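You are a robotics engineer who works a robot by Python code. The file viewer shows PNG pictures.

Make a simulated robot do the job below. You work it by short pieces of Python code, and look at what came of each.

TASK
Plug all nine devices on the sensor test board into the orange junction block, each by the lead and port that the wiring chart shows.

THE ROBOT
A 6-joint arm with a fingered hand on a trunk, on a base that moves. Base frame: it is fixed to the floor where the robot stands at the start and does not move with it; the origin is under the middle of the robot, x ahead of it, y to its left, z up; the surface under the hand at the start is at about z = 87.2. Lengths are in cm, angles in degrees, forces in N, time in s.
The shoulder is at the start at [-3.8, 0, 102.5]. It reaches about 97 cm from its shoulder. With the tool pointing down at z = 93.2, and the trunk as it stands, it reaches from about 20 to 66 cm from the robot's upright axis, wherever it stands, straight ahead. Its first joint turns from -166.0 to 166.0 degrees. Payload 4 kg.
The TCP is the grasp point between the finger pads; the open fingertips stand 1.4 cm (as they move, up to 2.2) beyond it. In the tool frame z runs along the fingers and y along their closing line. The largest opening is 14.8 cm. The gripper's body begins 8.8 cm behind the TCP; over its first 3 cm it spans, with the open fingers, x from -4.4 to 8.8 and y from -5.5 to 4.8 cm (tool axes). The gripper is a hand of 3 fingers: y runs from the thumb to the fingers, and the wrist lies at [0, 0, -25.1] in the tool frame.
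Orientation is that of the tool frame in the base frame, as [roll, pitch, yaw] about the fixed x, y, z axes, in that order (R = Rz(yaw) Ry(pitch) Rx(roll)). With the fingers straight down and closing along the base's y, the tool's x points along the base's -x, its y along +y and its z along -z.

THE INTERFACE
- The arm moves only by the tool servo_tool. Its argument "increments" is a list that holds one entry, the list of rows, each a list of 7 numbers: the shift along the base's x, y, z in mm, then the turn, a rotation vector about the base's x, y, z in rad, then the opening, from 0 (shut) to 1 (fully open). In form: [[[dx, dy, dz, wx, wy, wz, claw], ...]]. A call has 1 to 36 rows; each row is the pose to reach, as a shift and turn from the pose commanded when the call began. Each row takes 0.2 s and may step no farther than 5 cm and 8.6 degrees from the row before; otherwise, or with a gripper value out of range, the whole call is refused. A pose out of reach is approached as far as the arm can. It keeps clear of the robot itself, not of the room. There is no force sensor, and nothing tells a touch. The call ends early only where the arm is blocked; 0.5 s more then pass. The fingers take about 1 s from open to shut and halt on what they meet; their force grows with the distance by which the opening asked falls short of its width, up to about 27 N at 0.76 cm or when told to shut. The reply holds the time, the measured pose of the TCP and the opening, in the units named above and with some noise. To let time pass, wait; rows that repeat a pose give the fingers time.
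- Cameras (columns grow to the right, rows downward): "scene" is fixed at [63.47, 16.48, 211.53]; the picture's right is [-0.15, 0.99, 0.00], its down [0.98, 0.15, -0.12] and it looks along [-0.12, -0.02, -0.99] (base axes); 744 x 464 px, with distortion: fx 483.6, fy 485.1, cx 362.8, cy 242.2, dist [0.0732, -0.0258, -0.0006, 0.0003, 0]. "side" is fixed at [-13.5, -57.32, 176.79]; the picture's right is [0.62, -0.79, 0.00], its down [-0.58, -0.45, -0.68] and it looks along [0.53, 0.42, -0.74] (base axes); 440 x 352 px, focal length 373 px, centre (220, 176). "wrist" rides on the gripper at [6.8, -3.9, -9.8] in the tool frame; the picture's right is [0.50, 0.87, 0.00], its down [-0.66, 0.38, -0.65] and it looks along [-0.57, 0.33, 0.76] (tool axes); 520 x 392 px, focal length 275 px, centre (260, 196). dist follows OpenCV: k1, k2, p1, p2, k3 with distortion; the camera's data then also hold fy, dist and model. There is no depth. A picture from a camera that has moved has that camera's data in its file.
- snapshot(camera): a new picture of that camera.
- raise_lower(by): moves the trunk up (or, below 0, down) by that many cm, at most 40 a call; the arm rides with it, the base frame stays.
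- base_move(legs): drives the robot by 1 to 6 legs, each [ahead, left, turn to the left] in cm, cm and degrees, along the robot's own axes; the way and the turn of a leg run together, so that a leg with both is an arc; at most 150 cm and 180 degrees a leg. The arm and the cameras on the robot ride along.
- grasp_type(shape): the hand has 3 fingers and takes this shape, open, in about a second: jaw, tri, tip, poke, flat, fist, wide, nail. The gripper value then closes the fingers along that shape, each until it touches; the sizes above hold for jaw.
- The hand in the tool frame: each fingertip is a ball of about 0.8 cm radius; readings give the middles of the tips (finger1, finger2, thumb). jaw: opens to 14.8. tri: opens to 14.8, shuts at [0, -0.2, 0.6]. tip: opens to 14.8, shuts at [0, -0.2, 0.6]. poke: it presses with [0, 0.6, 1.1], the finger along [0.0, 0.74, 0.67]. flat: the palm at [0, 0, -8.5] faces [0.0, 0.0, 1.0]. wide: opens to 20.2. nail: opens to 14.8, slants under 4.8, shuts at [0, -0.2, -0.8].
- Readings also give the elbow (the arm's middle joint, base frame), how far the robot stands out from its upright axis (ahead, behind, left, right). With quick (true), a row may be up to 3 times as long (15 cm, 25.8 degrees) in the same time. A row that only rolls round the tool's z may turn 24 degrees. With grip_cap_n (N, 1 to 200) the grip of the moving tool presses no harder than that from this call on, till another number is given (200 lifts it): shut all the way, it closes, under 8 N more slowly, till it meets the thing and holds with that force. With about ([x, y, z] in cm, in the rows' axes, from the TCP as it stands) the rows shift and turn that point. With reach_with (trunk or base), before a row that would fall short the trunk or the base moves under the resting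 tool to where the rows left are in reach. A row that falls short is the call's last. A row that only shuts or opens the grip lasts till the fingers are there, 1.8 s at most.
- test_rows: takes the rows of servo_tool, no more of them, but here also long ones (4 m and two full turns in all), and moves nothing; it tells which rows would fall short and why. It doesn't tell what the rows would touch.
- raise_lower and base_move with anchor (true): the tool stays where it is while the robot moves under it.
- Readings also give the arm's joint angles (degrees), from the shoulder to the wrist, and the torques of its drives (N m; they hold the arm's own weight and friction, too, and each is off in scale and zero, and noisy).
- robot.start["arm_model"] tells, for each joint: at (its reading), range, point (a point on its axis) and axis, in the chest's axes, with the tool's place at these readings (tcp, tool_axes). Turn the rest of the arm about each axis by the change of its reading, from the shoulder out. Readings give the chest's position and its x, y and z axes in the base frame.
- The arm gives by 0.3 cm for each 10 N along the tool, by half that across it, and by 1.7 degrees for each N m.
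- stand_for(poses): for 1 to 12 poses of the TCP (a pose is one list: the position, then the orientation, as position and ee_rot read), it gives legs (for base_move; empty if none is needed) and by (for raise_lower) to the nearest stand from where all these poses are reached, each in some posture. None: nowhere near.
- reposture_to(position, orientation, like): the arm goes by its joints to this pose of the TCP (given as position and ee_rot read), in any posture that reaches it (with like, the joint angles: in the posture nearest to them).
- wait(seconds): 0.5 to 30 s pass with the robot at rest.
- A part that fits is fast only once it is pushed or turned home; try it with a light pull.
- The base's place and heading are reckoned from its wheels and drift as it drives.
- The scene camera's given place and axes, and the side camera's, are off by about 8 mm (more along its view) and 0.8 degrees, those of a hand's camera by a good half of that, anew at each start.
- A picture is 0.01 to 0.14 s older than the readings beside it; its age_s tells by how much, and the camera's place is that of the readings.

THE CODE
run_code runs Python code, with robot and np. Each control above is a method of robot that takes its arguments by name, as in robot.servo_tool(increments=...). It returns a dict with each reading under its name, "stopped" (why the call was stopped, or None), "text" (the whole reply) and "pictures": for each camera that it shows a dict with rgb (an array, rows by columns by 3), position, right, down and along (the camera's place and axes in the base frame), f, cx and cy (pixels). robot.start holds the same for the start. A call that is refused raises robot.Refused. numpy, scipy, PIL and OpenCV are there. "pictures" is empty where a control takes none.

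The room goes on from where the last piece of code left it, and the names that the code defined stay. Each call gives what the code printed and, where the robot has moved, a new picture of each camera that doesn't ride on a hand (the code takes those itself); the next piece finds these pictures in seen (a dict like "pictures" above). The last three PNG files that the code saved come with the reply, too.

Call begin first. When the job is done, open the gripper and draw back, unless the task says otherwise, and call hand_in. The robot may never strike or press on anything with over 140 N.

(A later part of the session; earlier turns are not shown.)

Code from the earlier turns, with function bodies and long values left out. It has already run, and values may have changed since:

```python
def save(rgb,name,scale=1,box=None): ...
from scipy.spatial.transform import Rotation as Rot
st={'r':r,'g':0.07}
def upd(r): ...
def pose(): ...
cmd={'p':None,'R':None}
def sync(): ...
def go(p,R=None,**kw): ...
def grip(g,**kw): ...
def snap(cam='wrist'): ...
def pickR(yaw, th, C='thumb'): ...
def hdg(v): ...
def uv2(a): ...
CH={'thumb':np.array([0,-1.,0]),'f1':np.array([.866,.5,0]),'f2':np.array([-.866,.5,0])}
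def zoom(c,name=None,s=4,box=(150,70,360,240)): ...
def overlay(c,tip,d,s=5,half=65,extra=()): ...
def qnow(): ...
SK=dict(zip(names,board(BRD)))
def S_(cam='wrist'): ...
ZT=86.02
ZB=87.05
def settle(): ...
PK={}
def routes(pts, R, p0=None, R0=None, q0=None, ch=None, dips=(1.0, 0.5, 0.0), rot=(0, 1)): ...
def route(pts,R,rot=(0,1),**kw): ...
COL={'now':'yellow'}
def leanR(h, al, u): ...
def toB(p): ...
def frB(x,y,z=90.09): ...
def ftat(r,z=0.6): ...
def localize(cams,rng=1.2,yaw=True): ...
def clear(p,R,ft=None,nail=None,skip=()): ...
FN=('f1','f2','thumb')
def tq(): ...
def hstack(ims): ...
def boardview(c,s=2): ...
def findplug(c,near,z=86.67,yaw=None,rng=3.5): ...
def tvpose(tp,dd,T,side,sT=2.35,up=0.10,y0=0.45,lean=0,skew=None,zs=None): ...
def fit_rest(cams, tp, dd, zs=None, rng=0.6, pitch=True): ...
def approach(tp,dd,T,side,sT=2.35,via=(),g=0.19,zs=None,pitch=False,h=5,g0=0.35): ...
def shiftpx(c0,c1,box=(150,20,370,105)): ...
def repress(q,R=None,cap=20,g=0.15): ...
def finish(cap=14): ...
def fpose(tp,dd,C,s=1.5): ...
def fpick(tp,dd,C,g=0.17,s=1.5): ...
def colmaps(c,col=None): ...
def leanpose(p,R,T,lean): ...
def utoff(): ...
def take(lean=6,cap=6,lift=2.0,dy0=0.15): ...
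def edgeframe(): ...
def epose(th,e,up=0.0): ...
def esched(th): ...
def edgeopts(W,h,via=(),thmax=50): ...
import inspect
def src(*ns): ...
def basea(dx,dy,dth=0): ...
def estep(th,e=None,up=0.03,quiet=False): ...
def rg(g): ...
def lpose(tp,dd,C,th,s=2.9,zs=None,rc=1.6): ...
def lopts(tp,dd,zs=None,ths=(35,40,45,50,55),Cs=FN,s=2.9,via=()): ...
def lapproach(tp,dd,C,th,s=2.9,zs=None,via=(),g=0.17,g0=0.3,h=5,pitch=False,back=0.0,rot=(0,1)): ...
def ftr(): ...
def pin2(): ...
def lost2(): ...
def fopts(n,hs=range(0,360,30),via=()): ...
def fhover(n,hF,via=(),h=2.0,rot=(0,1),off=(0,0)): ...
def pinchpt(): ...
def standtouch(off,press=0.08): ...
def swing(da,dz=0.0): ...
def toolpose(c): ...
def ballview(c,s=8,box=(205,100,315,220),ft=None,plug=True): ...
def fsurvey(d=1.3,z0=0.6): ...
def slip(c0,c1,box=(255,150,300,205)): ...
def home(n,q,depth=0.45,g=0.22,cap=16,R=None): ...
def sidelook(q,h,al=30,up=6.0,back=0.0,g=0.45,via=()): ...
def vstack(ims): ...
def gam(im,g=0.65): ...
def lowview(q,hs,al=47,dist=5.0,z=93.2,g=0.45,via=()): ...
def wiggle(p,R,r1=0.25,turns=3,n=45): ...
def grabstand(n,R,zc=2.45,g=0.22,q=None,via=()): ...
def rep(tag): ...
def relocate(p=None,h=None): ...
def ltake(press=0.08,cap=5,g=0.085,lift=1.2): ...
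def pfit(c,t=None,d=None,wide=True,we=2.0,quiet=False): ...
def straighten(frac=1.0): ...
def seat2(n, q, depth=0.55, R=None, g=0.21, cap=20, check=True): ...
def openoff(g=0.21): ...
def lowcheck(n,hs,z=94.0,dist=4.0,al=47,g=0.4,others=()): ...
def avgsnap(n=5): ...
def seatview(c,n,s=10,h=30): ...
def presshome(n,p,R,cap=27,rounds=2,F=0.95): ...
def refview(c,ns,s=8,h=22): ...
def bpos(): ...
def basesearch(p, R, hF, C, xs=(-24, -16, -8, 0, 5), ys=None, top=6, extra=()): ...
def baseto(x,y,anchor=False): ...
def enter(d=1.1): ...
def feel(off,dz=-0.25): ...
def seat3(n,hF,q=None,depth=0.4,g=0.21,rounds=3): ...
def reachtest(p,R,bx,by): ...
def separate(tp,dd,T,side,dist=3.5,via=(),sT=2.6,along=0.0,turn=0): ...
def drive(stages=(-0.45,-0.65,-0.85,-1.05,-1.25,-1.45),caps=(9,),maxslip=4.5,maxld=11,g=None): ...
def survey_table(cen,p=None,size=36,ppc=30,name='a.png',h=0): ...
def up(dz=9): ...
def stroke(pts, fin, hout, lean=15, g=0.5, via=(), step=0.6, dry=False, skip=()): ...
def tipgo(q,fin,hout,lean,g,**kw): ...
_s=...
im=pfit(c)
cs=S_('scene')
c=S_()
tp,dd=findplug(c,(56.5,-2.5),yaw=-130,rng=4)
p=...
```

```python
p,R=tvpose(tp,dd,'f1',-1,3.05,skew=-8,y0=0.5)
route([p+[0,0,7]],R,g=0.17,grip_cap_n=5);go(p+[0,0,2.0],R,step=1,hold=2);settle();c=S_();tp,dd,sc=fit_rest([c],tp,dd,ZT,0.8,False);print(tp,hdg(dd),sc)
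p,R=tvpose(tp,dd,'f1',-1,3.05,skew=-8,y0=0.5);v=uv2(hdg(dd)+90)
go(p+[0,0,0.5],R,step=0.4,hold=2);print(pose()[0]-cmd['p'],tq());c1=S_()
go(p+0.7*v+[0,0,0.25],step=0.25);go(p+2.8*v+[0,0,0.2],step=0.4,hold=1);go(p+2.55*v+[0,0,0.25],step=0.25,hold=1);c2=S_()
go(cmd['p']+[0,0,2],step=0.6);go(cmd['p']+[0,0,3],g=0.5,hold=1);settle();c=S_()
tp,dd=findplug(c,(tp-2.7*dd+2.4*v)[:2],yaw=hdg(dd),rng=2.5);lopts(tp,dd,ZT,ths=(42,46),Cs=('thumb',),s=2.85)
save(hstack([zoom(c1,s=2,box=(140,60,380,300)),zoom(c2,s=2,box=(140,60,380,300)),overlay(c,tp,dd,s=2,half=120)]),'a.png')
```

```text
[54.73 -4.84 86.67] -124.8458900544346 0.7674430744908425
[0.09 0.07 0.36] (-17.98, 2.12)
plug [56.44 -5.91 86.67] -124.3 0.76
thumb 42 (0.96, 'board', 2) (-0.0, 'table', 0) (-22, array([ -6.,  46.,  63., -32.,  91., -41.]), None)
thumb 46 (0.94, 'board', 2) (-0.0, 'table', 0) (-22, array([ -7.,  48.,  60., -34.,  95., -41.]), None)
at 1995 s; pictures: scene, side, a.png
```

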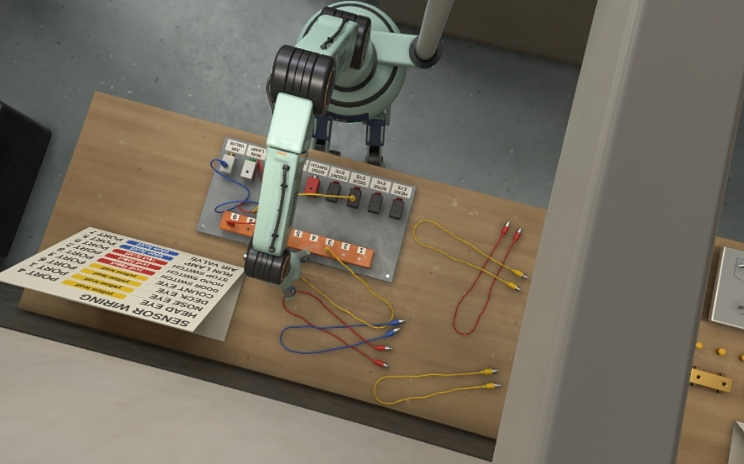

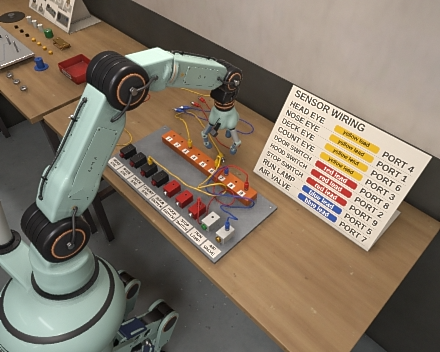

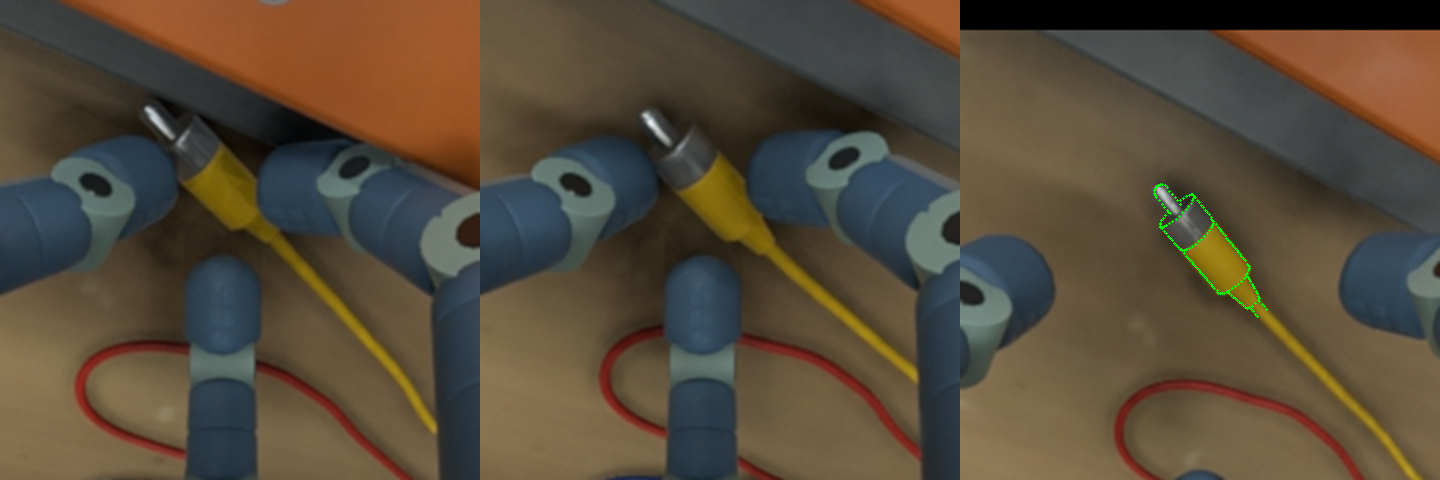

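```python
def lpick(tp,dd,th=45,s=2.8,zs=None,C='thumb',**kw):
    im0=lapproach(tp,dd,C,th,s,zs,**kw);im=ltake(lift=0.9);grip(0.035,grip_cap_n=5);go(cmd['p']+[0,0,0.6],hold=1);i3=pfit(S_());print(st['r']['fingertips'],st['r']['grip_width'])
    return vstack([hstack([im0,i3]),im])
save(lpick(tp,dd,44),'a.png')
```

```text
5cm [56.49 -5.8  86.67] -123.4 -0.0 0.79
2.0 [56.5  -5.89 86.67] -123.4 -0.0 0.79 off [ 0.01 -0.09  0.  ] (0.89, 'board', 2)
0.7 [56.39 -5.79 86.67] -123.8 -0.0 0.82 off [-0.09  0.09  0.  ] (0.81, 'board', 2)
touch 0.28:-0.3 0.16:-0.0 0.04:-0.2 -0.08:0.8 -0.20:0.8 -0.32:2.2 pose z 0.06
zc -0.19 heights [0.96 0.79 2.74]
fit [ 0.03 -1.58  2.8 ] s 3.18 off 0.33 skew -2 gap 2.60 F 1.64 phi 48 sc 0.67 [1.41 1.43 1.3 ]
fit [-0.04 -1.56  2.82] s 3.18 off 0.34 skew -3 gap 2.60 F 1.66 phi 48 sc 0.70 [1.41 1.43 1.3 ]
[[1.26, 0.63, 0.4], [-1.34, 0.51, 0.47], [0.02, -1.3, 0.35]]
fit [-0.05 -1.56  2.83] s 3.18 off 0.34 skew -3 gap 2.60 F 1.66 phi 48 sc 0.70 [1.41 1.43 1.3 ]
[[1.26, 0.63, 0.4], [-1.34, 0.51, 0.47], [0.02, -1.3, 0.35]] 1.8
at 2017 s; pictures: scene, side, a.png
```

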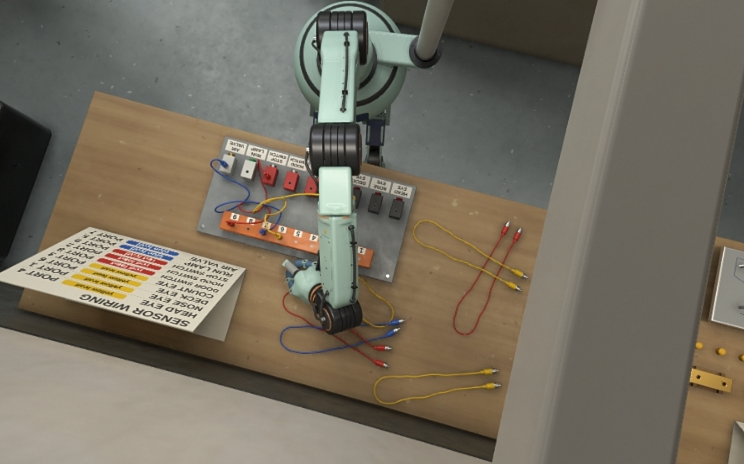

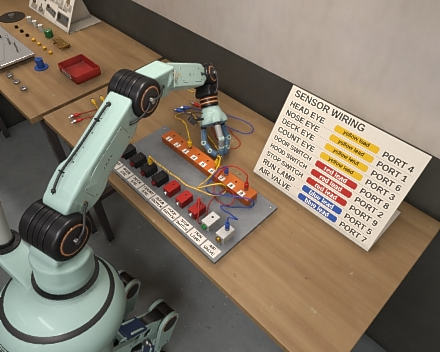

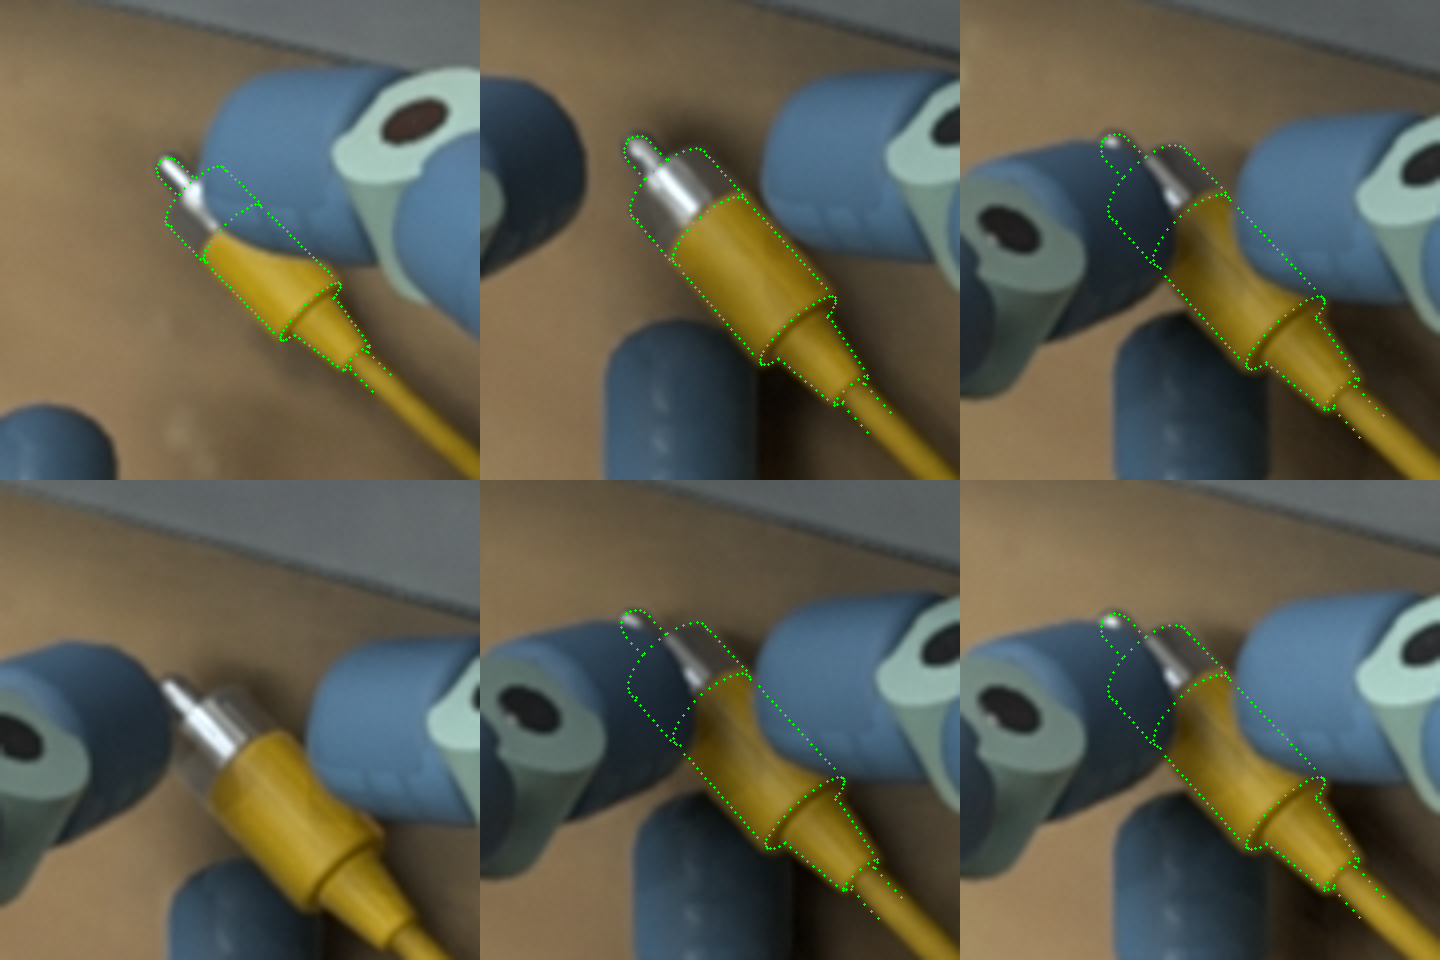

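```python
p=cmd['p'].copy();go(p+[0.5,0.5,3.5],step=1.0)
route([[57,-1,95],[53,0,97.5]],pickR(240,0),step=1.2)
route([[45,1,97.5]],pickR(245,0),step=1.0);c=S_();i1=pfit(c)
if PK['hs']<0.45: raise RuntimeError('lost')
route([[40,3,97.5]],pickR(245,-20),step=0.8);c=S_();i2=pfit(c)
cs=S_('scene');save(hstack([i1,i2,zoom(cs,s=3,box=(230,170,450,390))]),'c.png')
```

```text
fit [ 0.12 -1.73  2.61] s 3.14 off 0.44 skew -0 gap 2.60 F 1.59 phi 55 sc 0.64 [1.41 1.43 1.3 ]
fit [ 0.3  -1.91  2.4 ] s 3.06 off 0.65 skew 3 gap 2.38 F 1.55 phi 63 sc 0.70 [1.28 1.3  1.3 ]
at 2028 s; pictures: scene, side, c.png
```

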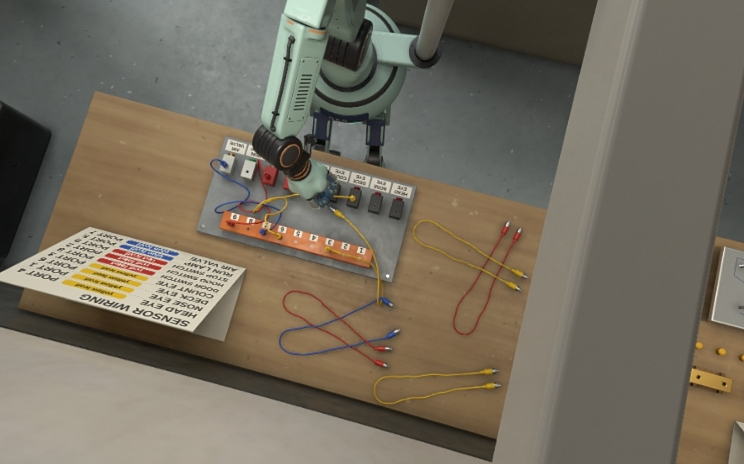

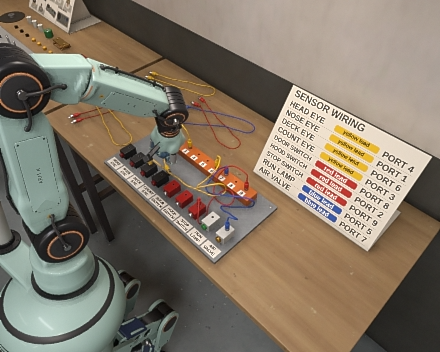

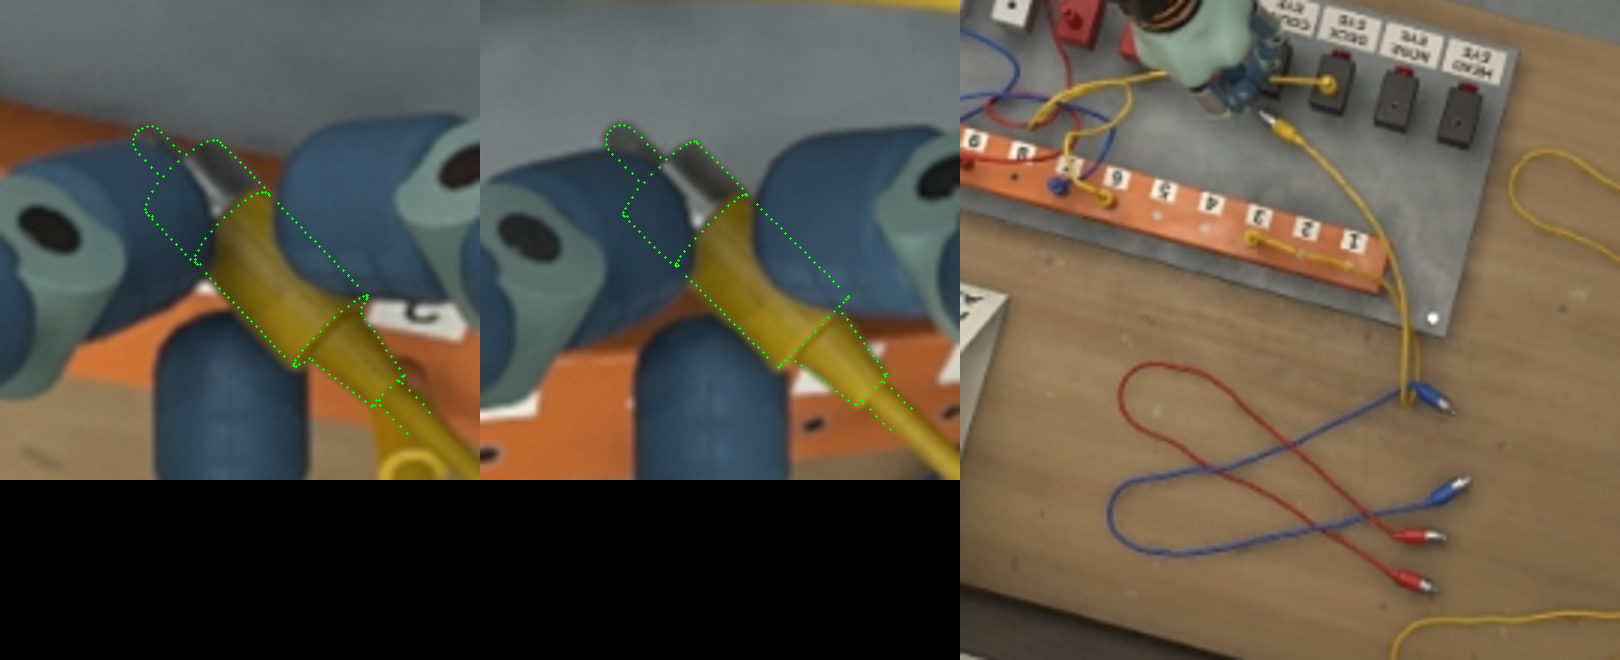

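```python
up(3);route([[42,8,101]],leanR(20,0,[-0.87,0.5]),g=0.7);settle();c=S_();localize([c],1.0,yaw=False)
tp,dd=findplug(c,(42.5,7),z=ZB+0.65,yaw=-135,rng=4);print(toB(tp));lopts(tp,dd,ZB,ths=(35,40,45),Cs=('thumb','f1'),s=2.8)
save(hstack([overlay(c,tp,dd,s=4,half=60),boardview(c,2)]),'a.png')
cs=S_('side');save(zoom(cs,s=4,box=(110,80,300,240)),'b.png')
```

```text
board shift [ 0.11 -0.14] yaw 0.00 n 4 res med 0.03 max 0.05
plug [40.62  3.61 87.7 ] -118.7 0.81
[-11.2    5.68  87.7 ]
thumb 35 (-0.78, 'DECK', 4) (-0.73, 'DECK', 4) (-19, array([-19.,  21., 106., -27.,  72., -26.]), None)
thumb 40 (-0.89, 'DECK', 4) (-0.67, 'DECK', 4) (-19, array([-21.,  24., 104., -29.,  77., -24.]), None)
thumb 45 (-0.75, 'DECK', 4) (-0.61, 'DECK', 4) (-19, array([-22.,  27., 101., -31.,  82., -23.]), None)
f1 35 (-0.78, 'DECK', 11) (-0.73, 'DECK', 11) (101, array([ -19.,   21.,  106.,  -27.,   72., -146.]), None)
f1 40 (-0.89, 'DECK', 11) (-0.67, 'DECK', 11) (101, array([ -21.,   24.,  104.,  -29.,   77., -144.]), None)
f1 45 (-0.75, 'DECK', 11) (-0.61, 'DECK', 11) (101, array([ -22.,   27.,  101.,  -31.,   82., -143.]), None)
at 2030 s; pictures: scene, side, a.png, b.png
```

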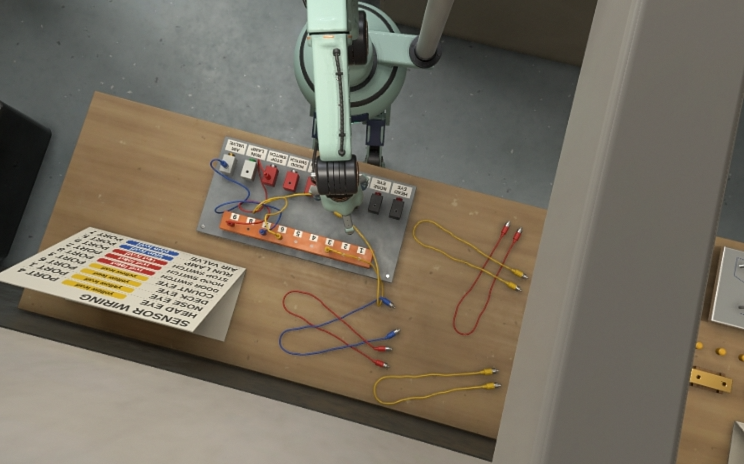

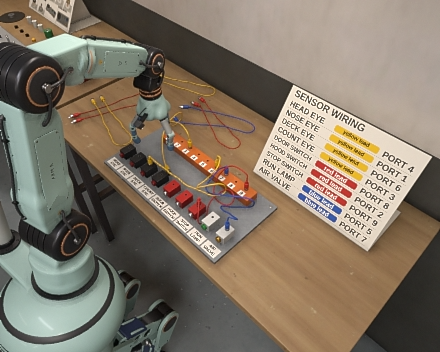

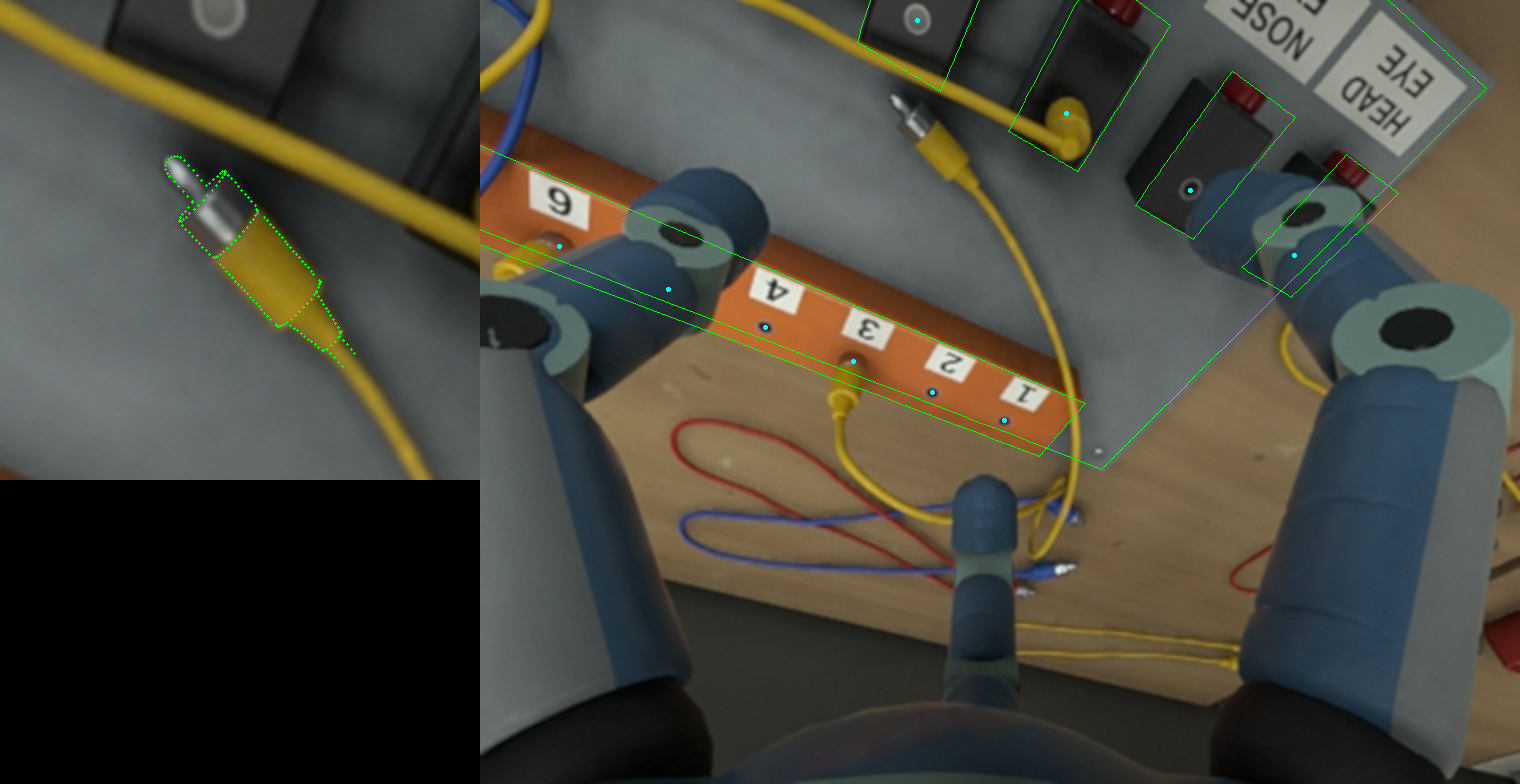

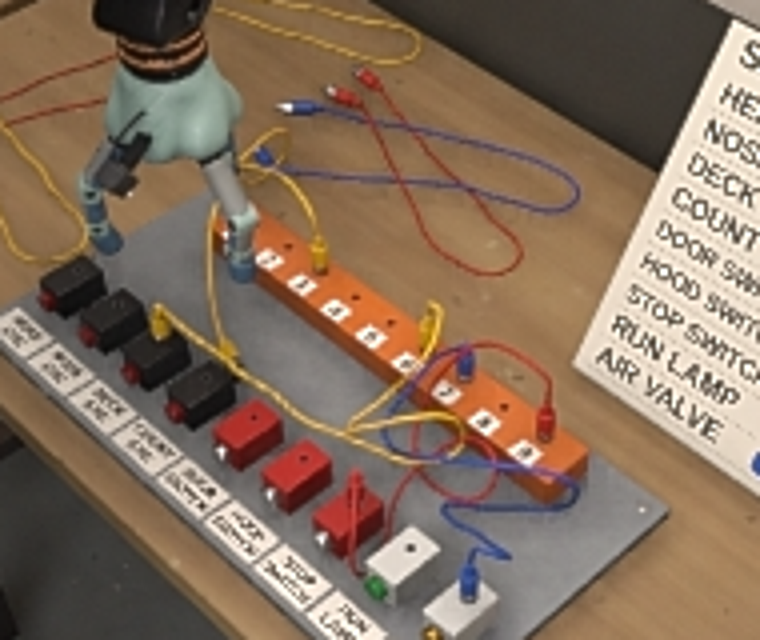

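```python
up(7);old=SK['p5'].copy();baseto(9,19);route([frB(-6,6,106)],leanR(0,0,[-0.87,0.5]),g=0.8);settle();c=S_();localize([c],1.5);localize([c],0.6)
route([[60,14,108]],leanR(0,0,[-0.87,0.5]),g=1.0)
CM=survey_table((69,13),[65,14,104],size=40,ppc=28);save(CM['rgb'],'b.png',2)
for col,near,y in (('blue',(62,20),55),('blue',(71,23),124),('red',(75,21),90),('red',(79,21.5),75)):
    COL['now']=col
    try: findplug(CM,near,yaw=y,rng=2.5)
    except Exception as e: print(col,near,'?')
```

```text
[9.26, 19.56, -0.2] [44.63, 24.49, 107.95] None
board shift [0.08 0.26] yaw -0.10 n 4 res med 0.02 max 0.02
board shift [-0.  0.] yaw -0.00 n 4 res med 0.02 max 0.02
plug [64.35 23.81 86.67] 62.0 0.66
plug [69.62 25.79 86.67] 125.6 0.77
plug [74.71 24.18 86.67] 93.9 0.73
plug [79.24 24.   86.67] 74.3 0.76
at 2040 s; pictures: scene, side, a.png, b.png
```

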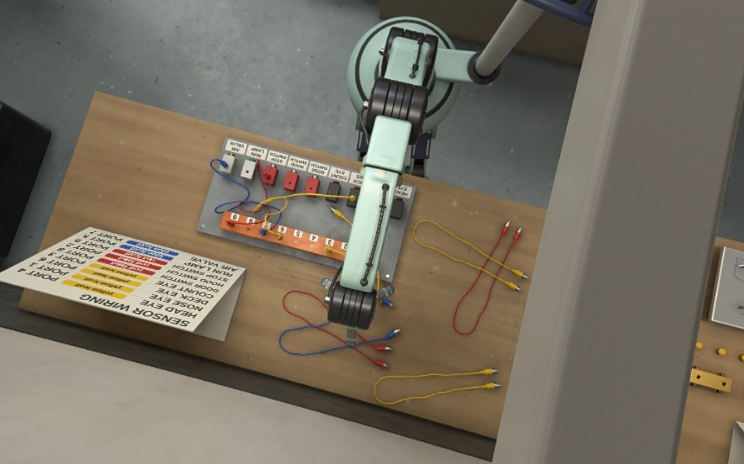

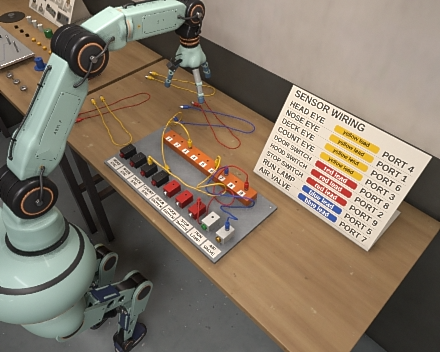

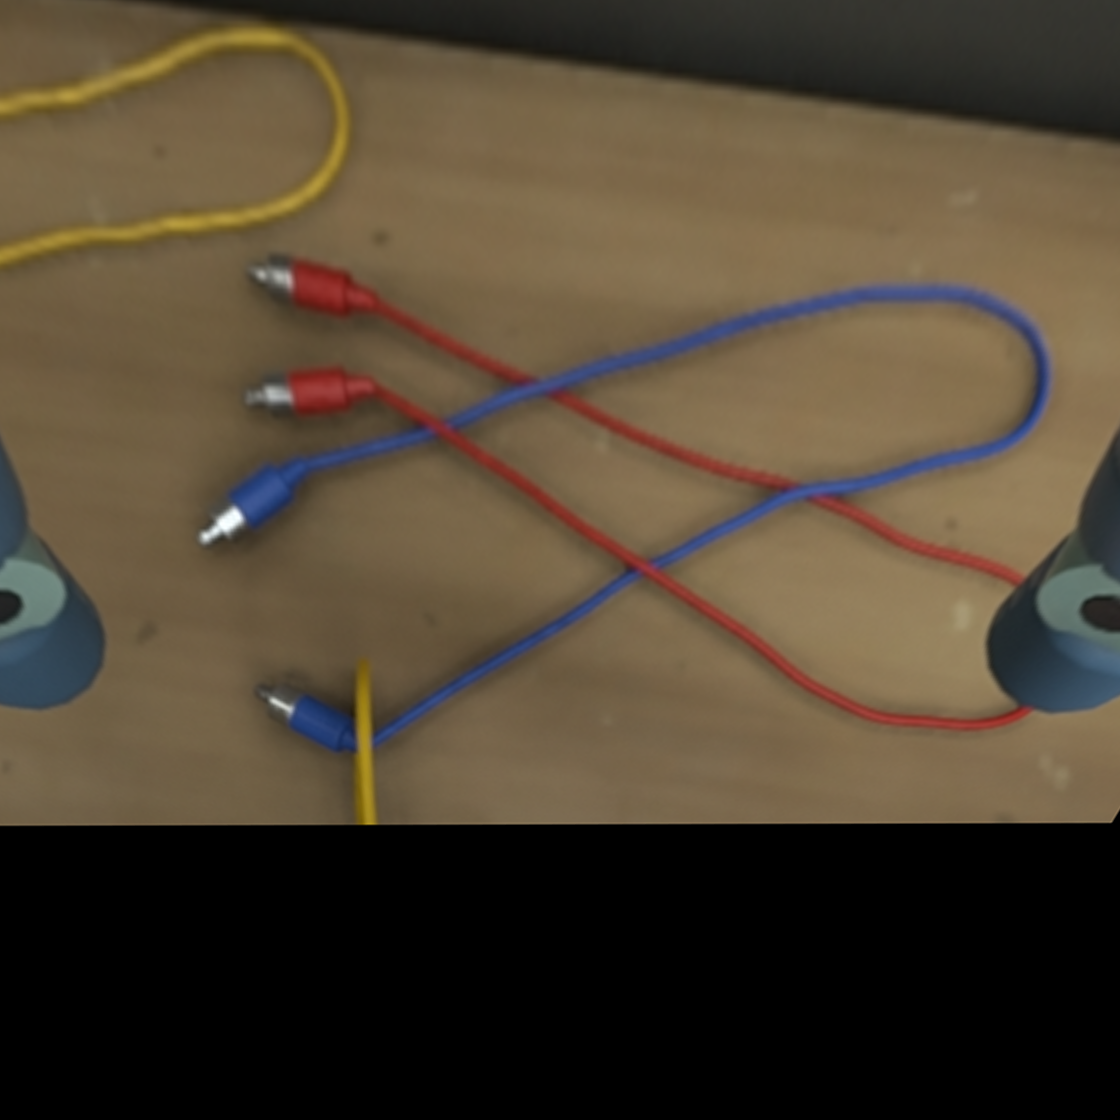

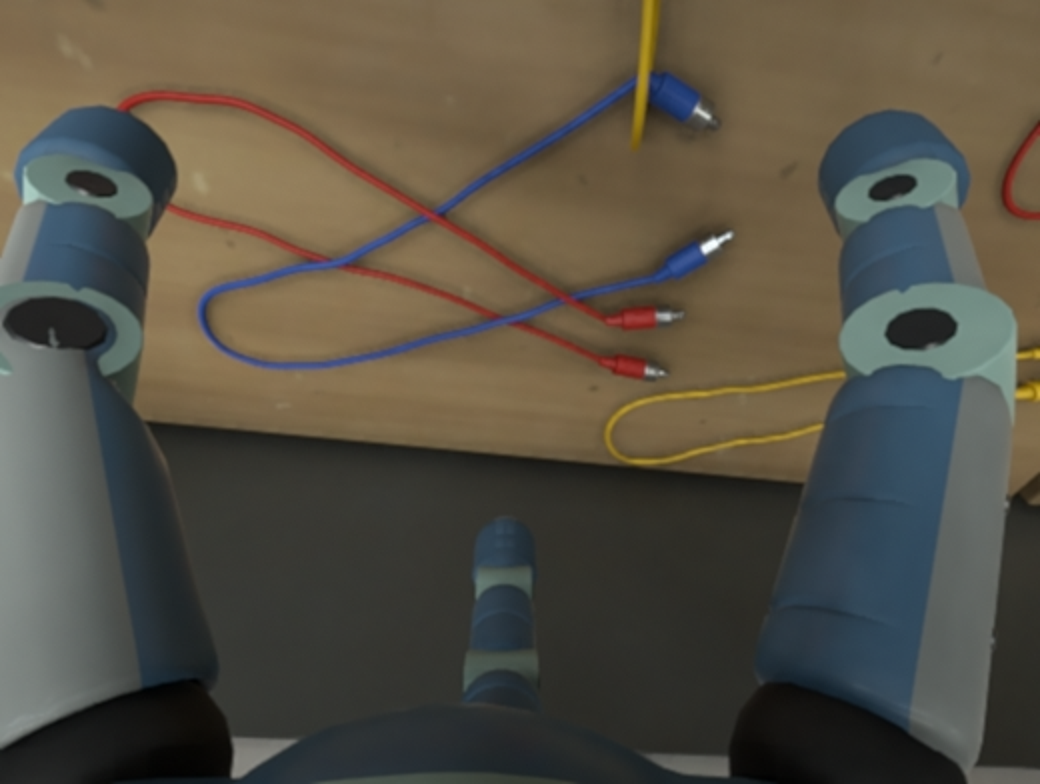

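```python
COL['now']='blue';B2=findplug(CM,(71,23),yaw=125,rng=2.5)
B2,i1=separate(*B2,'f1',-1,dist=3.4,via=[[68,21,102]],sT=2.9)
COL['now']='red';R1=findplug(CM,(75,21),yaw=92,rng=2)
R1,i2=separate(*R1,'f1',-1,dist=2.0,sT=2.6)
save(vstack([i1,i2]),'a.png')
```

```text
plug [69.62 25.79 86.67] 125.6 0.77
5cm [69.64 25.87 86.67] 127.3 -0.0 0.73
2.0 [69.9  25.9  86.67] 126.8 -0.0 0.64 off [0.24 0.02 0.  ] (8.59, 'board', 19)
0.4 [69.72 25.92 86.67] 126.4 -0.0 0.67 off [-0.2  0.   0. ] (8.44, 'board', 19)
err [ 0.07 -0.16  0.07] [ 0.01 -0.09  0.01]
plug [66.94 24.16 86.67] 131.5 0.73
plug [74.71 24.18 86.67] 93.9 0.73
5cm [74.56 24.4  86.67] 97.1 -0.0 0.73
2.0 [74.68 24.45 86.67] 96.8 -0.0 0.67 off [0.1  0.05 0.  ] (12.75, 'board', 19)
0.4 [74.69 24.34 86.67] 95.8 -0.0 0.69 off [-0.04 -0.11  0.  ] (12.77, 'board', 19)
err [ 0.11 -0.14  0.  ] [ 0.06 -0.24 -0.04]
plug [72.36 23.62 86.67] 123.0 0.71
at 2067 s; pictures: scene, side, a.png
```

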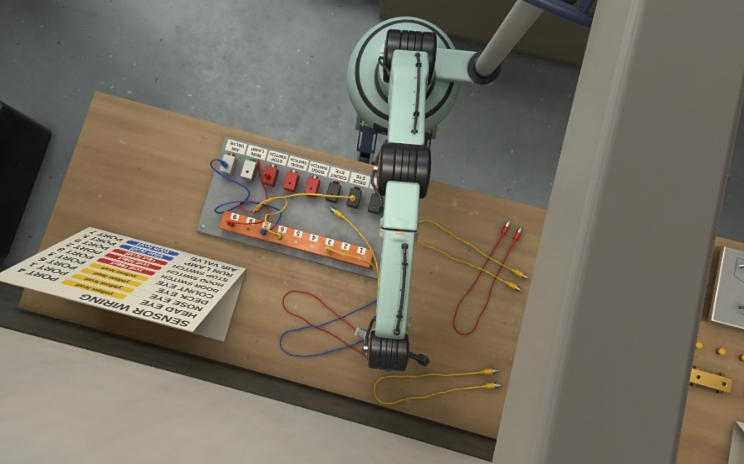

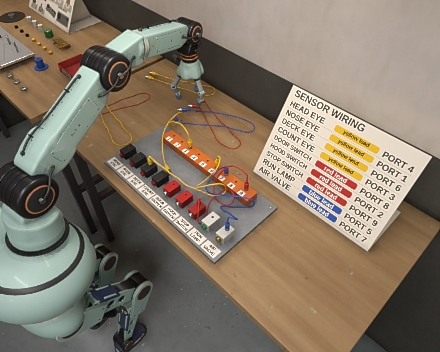

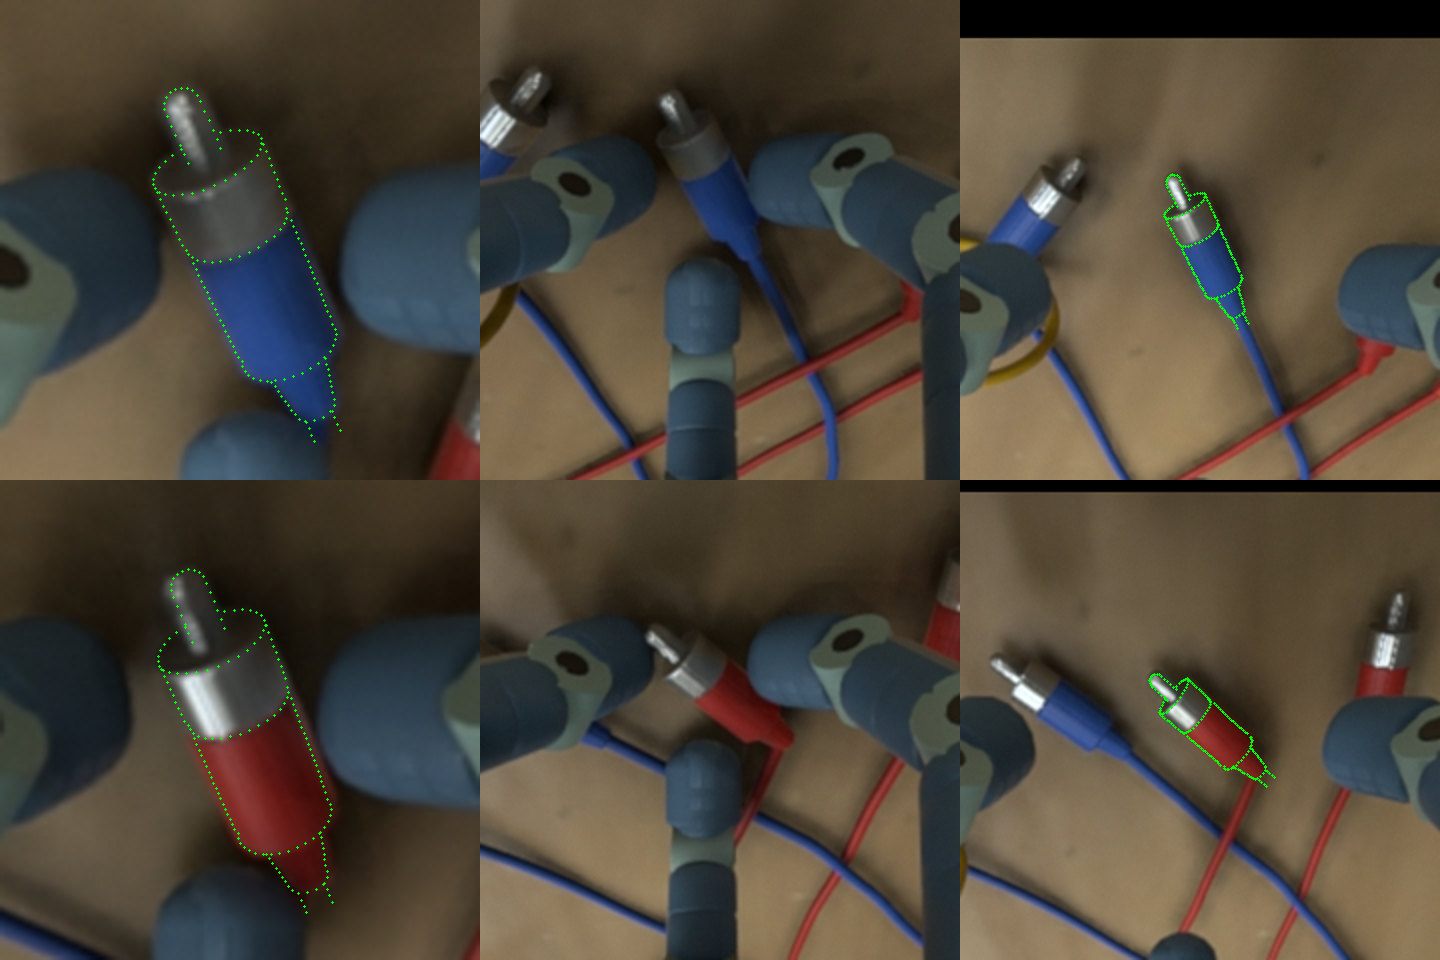

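```python
def rpy(R): return Rot.from_matrix(R).as_euler('xyz',degrees=True)
tp,dd=R1
for th in (38,45):
    p,R=lpose(tp,dd,'thumb',th,2.8);r=robot.stand_for(poses=[list(map(float,np.r_[p,rpy(R)])),list(map(float,np.r_[p+[0,0,5],rpy(R)]))]);print(th,r['text'][:400])
up(6)
for by in (8,-16,8):
    r=upd(robot.raise_lower(by=by));sync();print(by,r['chest position'],r['chest axes'][0],r['position'],r['stands out'],r['stopped'])
```

```text
38 legs: [[15.0, -7.5, 0.0]]
by: 0.0
45 legs: [[15.0, -7.5, 0.0]]
by: 0.0
8 [3.34, 19.54, 110.82] [0.9887, -0.0035, -0.1497] [72.77, 21.17, 106.54] [71.1, 29.1, 35.3, 26.0] None
-16 [3.21, 19.47, 95.02] [0.976, -0.0034, -0.2179] [72.69, 21.34, 90.4] [71.2, 31.7, 35.3, 26.0] None
8 [2.48, 19.53, 102.96] [0.9822, -0.0035, -0.1878] [72.85, 21.4, 98.57] [71.2, 31.3, 35.3, 26.0] None
at 2073 s; pictures: scene, side
```

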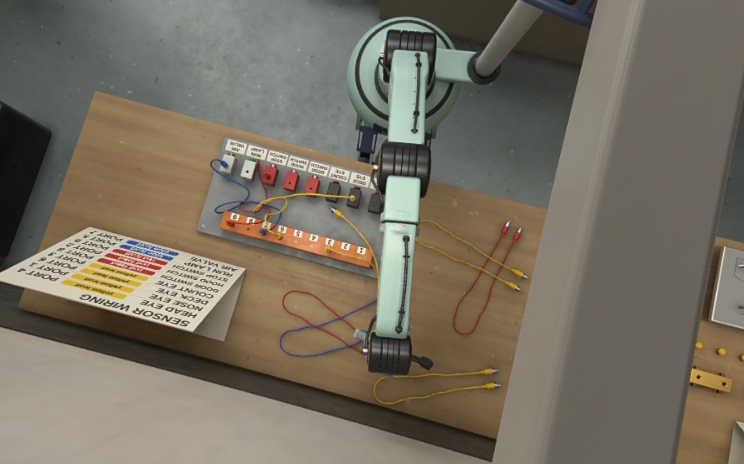

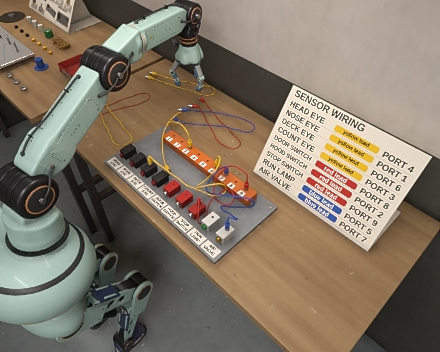

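```python
COL['now']='red';tp,dd=R1
i0=approach(tp,dd,'thumb',1,sT=2.3,g=0.19);i1=take();save(hstack([i0,i1]),'a.png')
```

```text
5cm [72.43 23.78 86.67] 122.5 -0.0 0.76
2.0 [72.44 23.69 86.67] 121.1 -0.0 0.71 off [-0.03 -0.13  0.  ] (11.02, 'board', 19)
0.4 [72.27 23.76 86.67] 121.8 -0.0 0.71 off [-0.15  0.09  0.  ] (10.9, 'board', 19)
press 0.30 0.44 cap2 [ 1.33  0.83 -1.52  0.85  0.07 -1.7 ] cap [ 1.34  0.69 -1.35  0.94  0.08 -1.66]
hfit tip [ 2.38 -0.73  1.18] dir [ 0.99 -0.13  0.01] phi 89.3 score 0.66 dist [1.44 1.37 1.31] s [1.23 4.02 2.26]
U-T offset 1.03 (T 2.26 U 1.23 L 4.02) pinch s 1.75 off 0.60 gap 2.68
at 2088 s; pictures: scene, side, a.png
```

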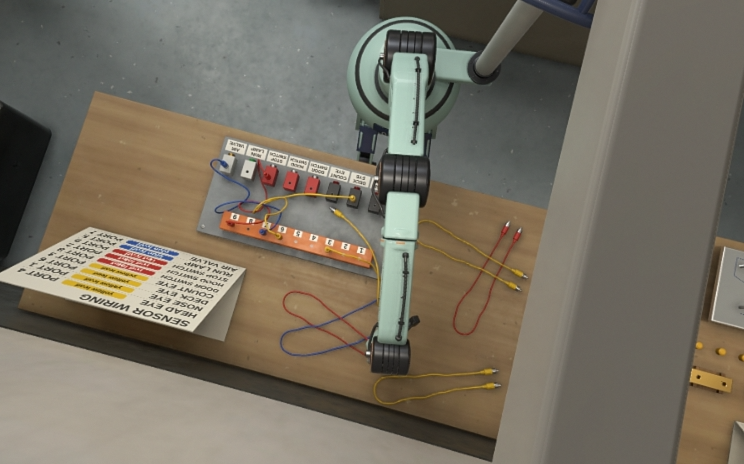

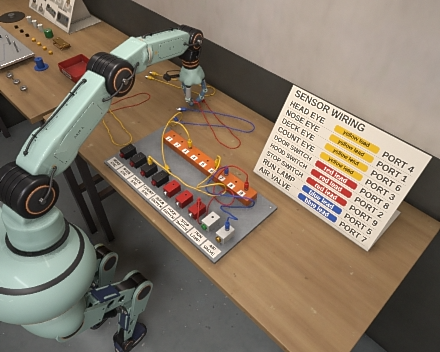

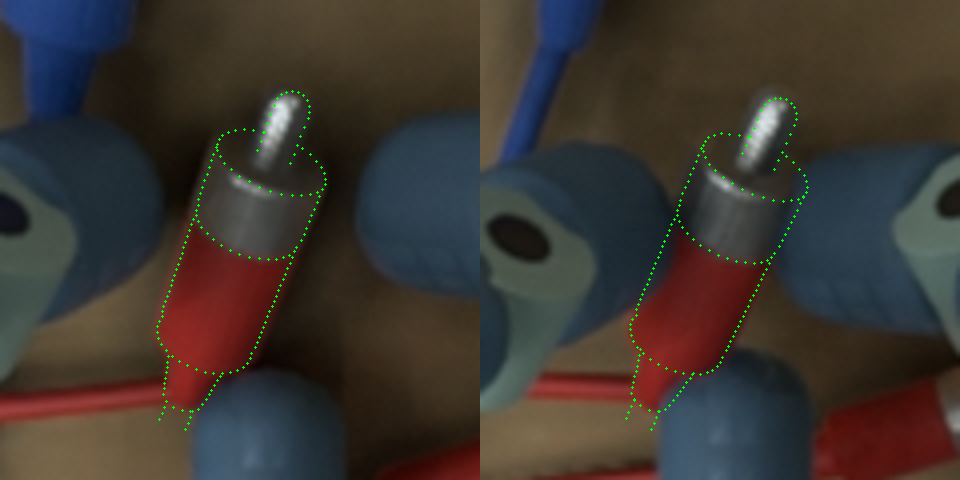

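```python
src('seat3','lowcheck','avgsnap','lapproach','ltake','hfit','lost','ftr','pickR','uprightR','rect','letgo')
print(cmd['p'],PK['hd'],PK['htp'],PK['T'],PK.get('C'),qnow())
c=S_();s1=snap('scene');s2=snap('side')
save(hstack([zoom(s1,s=3,box=(150,60,520,400)),]),'a.png');save(hstack([zoom(c,s=2,box=(0,0,520,392))]),'b.png')
```

```text
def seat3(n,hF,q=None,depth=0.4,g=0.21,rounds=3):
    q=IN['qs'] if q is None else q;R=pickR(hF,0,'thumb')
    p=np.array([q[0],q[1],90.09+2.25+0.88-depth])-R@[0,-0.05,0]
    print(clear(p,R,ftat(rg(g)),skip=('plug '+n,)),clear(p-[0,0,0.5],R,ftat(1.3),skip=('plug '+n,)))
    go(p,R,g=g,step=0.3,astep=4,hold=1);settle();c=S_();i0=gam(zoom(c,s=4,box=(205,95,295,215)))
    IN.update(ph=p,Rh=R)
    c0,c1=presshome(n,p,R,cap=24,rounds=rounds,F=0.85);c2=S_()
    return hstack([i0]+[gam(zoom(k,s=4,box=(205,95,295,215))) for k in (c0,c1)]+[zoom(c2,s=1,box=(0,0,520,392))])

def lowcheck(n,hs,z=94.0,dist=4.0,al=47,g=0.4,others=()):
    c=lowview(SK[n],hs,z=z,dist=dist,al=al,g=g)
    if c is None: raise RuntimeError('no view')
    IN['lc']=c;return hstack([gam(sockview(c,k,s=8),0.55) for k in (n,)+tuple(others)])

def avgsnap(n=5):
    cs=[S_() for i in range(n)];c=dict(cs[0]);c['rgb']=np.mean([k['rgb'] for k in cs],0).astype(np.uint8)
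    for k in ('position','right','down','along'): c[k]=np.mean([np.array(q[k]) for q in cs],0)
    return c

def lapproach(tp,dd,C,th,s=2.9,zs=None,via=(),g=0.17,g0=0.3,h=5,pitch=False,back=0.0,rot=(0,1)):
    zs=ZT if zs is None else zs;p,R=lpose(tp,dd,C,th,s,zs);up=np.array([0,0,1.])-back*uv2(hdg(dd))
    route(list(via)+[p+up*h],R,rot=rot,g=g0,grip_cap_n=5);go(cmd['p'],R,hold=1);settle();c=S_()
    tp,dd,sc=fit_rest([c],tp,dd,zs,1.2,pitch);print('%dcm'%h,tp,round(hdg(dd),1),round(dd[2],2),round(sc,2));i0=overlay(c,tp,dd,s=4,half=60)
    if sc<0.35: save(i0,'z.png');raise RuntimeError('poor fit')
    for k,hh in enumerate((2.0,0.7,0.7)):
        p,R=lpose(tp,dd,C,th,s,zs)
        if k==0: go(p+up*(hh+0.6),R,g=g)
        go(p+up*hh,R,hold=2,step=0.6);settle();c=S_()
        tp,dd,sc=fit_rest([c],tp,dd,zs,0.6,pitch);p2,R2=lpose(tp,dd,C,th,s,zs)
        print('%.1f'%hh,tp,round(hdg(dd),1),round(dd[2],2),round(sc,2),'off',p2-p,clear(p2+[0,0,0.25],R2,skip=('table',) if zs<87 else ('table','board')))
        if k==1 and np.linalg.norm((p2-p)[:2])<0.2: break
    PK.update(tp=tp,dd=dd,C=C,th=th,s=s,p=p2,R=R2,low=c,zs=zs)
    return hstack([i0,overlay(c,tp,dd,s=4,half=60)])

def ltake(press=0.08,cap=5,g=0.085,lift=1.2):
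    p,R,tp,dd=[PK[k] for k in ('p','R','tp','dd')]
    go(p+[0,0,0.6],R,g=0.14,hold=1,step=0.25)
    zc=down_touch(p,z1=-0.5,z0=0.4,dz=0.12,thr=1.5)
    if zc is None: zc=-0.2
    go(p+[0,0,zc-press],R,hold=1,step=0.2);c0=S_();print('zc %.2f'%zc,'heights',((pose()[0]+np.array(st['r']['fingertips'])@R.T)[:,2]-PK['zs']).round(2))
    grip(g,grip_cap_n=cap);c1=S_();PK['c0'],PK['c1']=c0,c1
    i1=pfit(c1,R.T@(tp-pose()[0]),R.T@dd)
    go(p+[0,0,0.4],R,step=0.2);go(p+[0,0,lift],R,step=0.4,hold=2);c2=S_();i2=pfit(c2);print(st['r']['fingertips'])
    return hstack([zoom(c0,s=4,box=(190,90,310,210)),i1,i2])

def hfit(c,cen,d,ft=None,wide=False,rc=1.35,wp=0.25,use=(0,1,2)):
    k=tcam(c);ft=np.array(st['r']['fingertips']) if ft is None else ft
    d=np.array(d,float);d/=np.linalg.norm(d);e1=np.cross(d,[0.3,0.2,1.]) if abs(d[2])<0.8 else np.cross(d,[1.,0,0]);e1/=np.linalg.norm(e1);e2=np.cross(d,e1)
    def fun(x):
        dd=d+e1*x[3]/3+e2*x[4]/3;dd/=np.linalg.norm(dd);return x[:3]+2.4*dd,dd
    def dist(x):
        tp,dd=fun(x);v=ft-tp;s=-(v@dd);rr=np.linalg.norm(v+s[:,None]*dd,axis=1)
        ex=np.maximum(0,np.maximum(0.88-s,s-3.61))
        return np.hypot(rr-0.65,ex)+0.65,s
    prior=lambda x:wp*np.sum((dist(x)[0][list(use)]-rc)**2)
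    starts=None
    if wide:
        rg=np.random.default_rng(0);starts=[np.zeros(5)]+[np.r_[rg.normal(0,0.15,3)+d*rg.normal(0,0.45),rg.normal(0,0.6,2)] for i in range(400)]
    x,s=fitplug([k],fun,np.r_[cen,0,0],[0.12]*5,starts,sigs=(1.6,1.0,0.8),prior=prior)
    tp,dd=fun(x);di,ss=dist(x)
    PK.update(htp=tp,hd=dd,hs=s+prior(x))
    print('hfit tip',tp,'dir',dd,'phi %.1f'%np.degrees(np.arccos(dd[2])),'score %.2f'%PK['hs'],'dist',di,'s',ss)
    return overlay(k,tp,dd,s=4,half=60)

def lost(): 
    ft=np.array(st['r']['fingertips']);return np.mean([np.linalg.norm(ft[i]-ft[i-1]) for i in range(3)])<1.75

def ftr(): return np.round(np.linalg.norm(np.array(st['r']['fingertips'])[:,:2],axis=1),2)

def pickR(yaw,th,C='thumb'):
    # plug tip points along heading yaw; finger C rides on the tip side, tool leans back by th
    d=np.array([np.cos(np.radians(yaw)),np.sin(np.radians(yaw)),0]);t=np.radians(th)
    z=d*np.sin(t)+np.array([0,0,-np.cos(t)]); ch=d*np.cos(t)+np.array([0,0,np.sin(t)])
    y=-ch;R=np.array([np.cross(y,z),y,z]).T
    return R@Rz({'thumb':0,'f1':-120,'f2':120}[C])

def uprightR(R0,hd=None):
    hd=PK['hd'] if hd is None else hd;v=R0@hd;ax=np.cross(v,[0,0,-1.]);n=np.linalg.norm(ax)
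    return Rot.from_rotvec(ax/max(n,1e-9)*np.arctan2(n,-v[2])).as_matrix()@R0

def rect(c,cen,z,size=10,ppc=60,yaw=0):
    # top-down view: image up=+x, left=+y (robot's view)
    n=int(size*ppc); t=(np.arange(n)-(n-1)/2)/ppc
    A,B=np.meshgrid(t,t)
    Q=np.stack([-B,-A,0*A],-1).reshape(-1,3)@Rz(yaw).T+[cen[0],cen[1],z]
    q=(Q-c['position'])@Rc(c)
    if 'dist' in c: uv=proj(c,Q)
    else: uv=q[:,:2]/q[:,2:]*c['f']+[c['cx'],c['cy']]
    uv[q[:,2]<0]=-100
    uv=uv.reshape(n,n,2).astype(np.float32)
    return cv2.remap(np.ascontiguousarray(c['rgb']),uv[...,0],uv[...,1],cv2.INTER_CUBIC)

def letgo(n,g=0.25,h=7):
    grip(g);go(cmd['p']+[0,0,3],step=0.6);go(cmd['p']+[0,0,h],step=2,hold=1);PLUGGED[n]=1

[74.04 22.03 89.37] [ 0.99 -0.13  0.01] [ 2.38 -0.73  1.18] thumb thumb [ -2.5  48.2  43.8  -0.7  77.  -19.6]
at 2088 s; pictures: a.png, b.png
```

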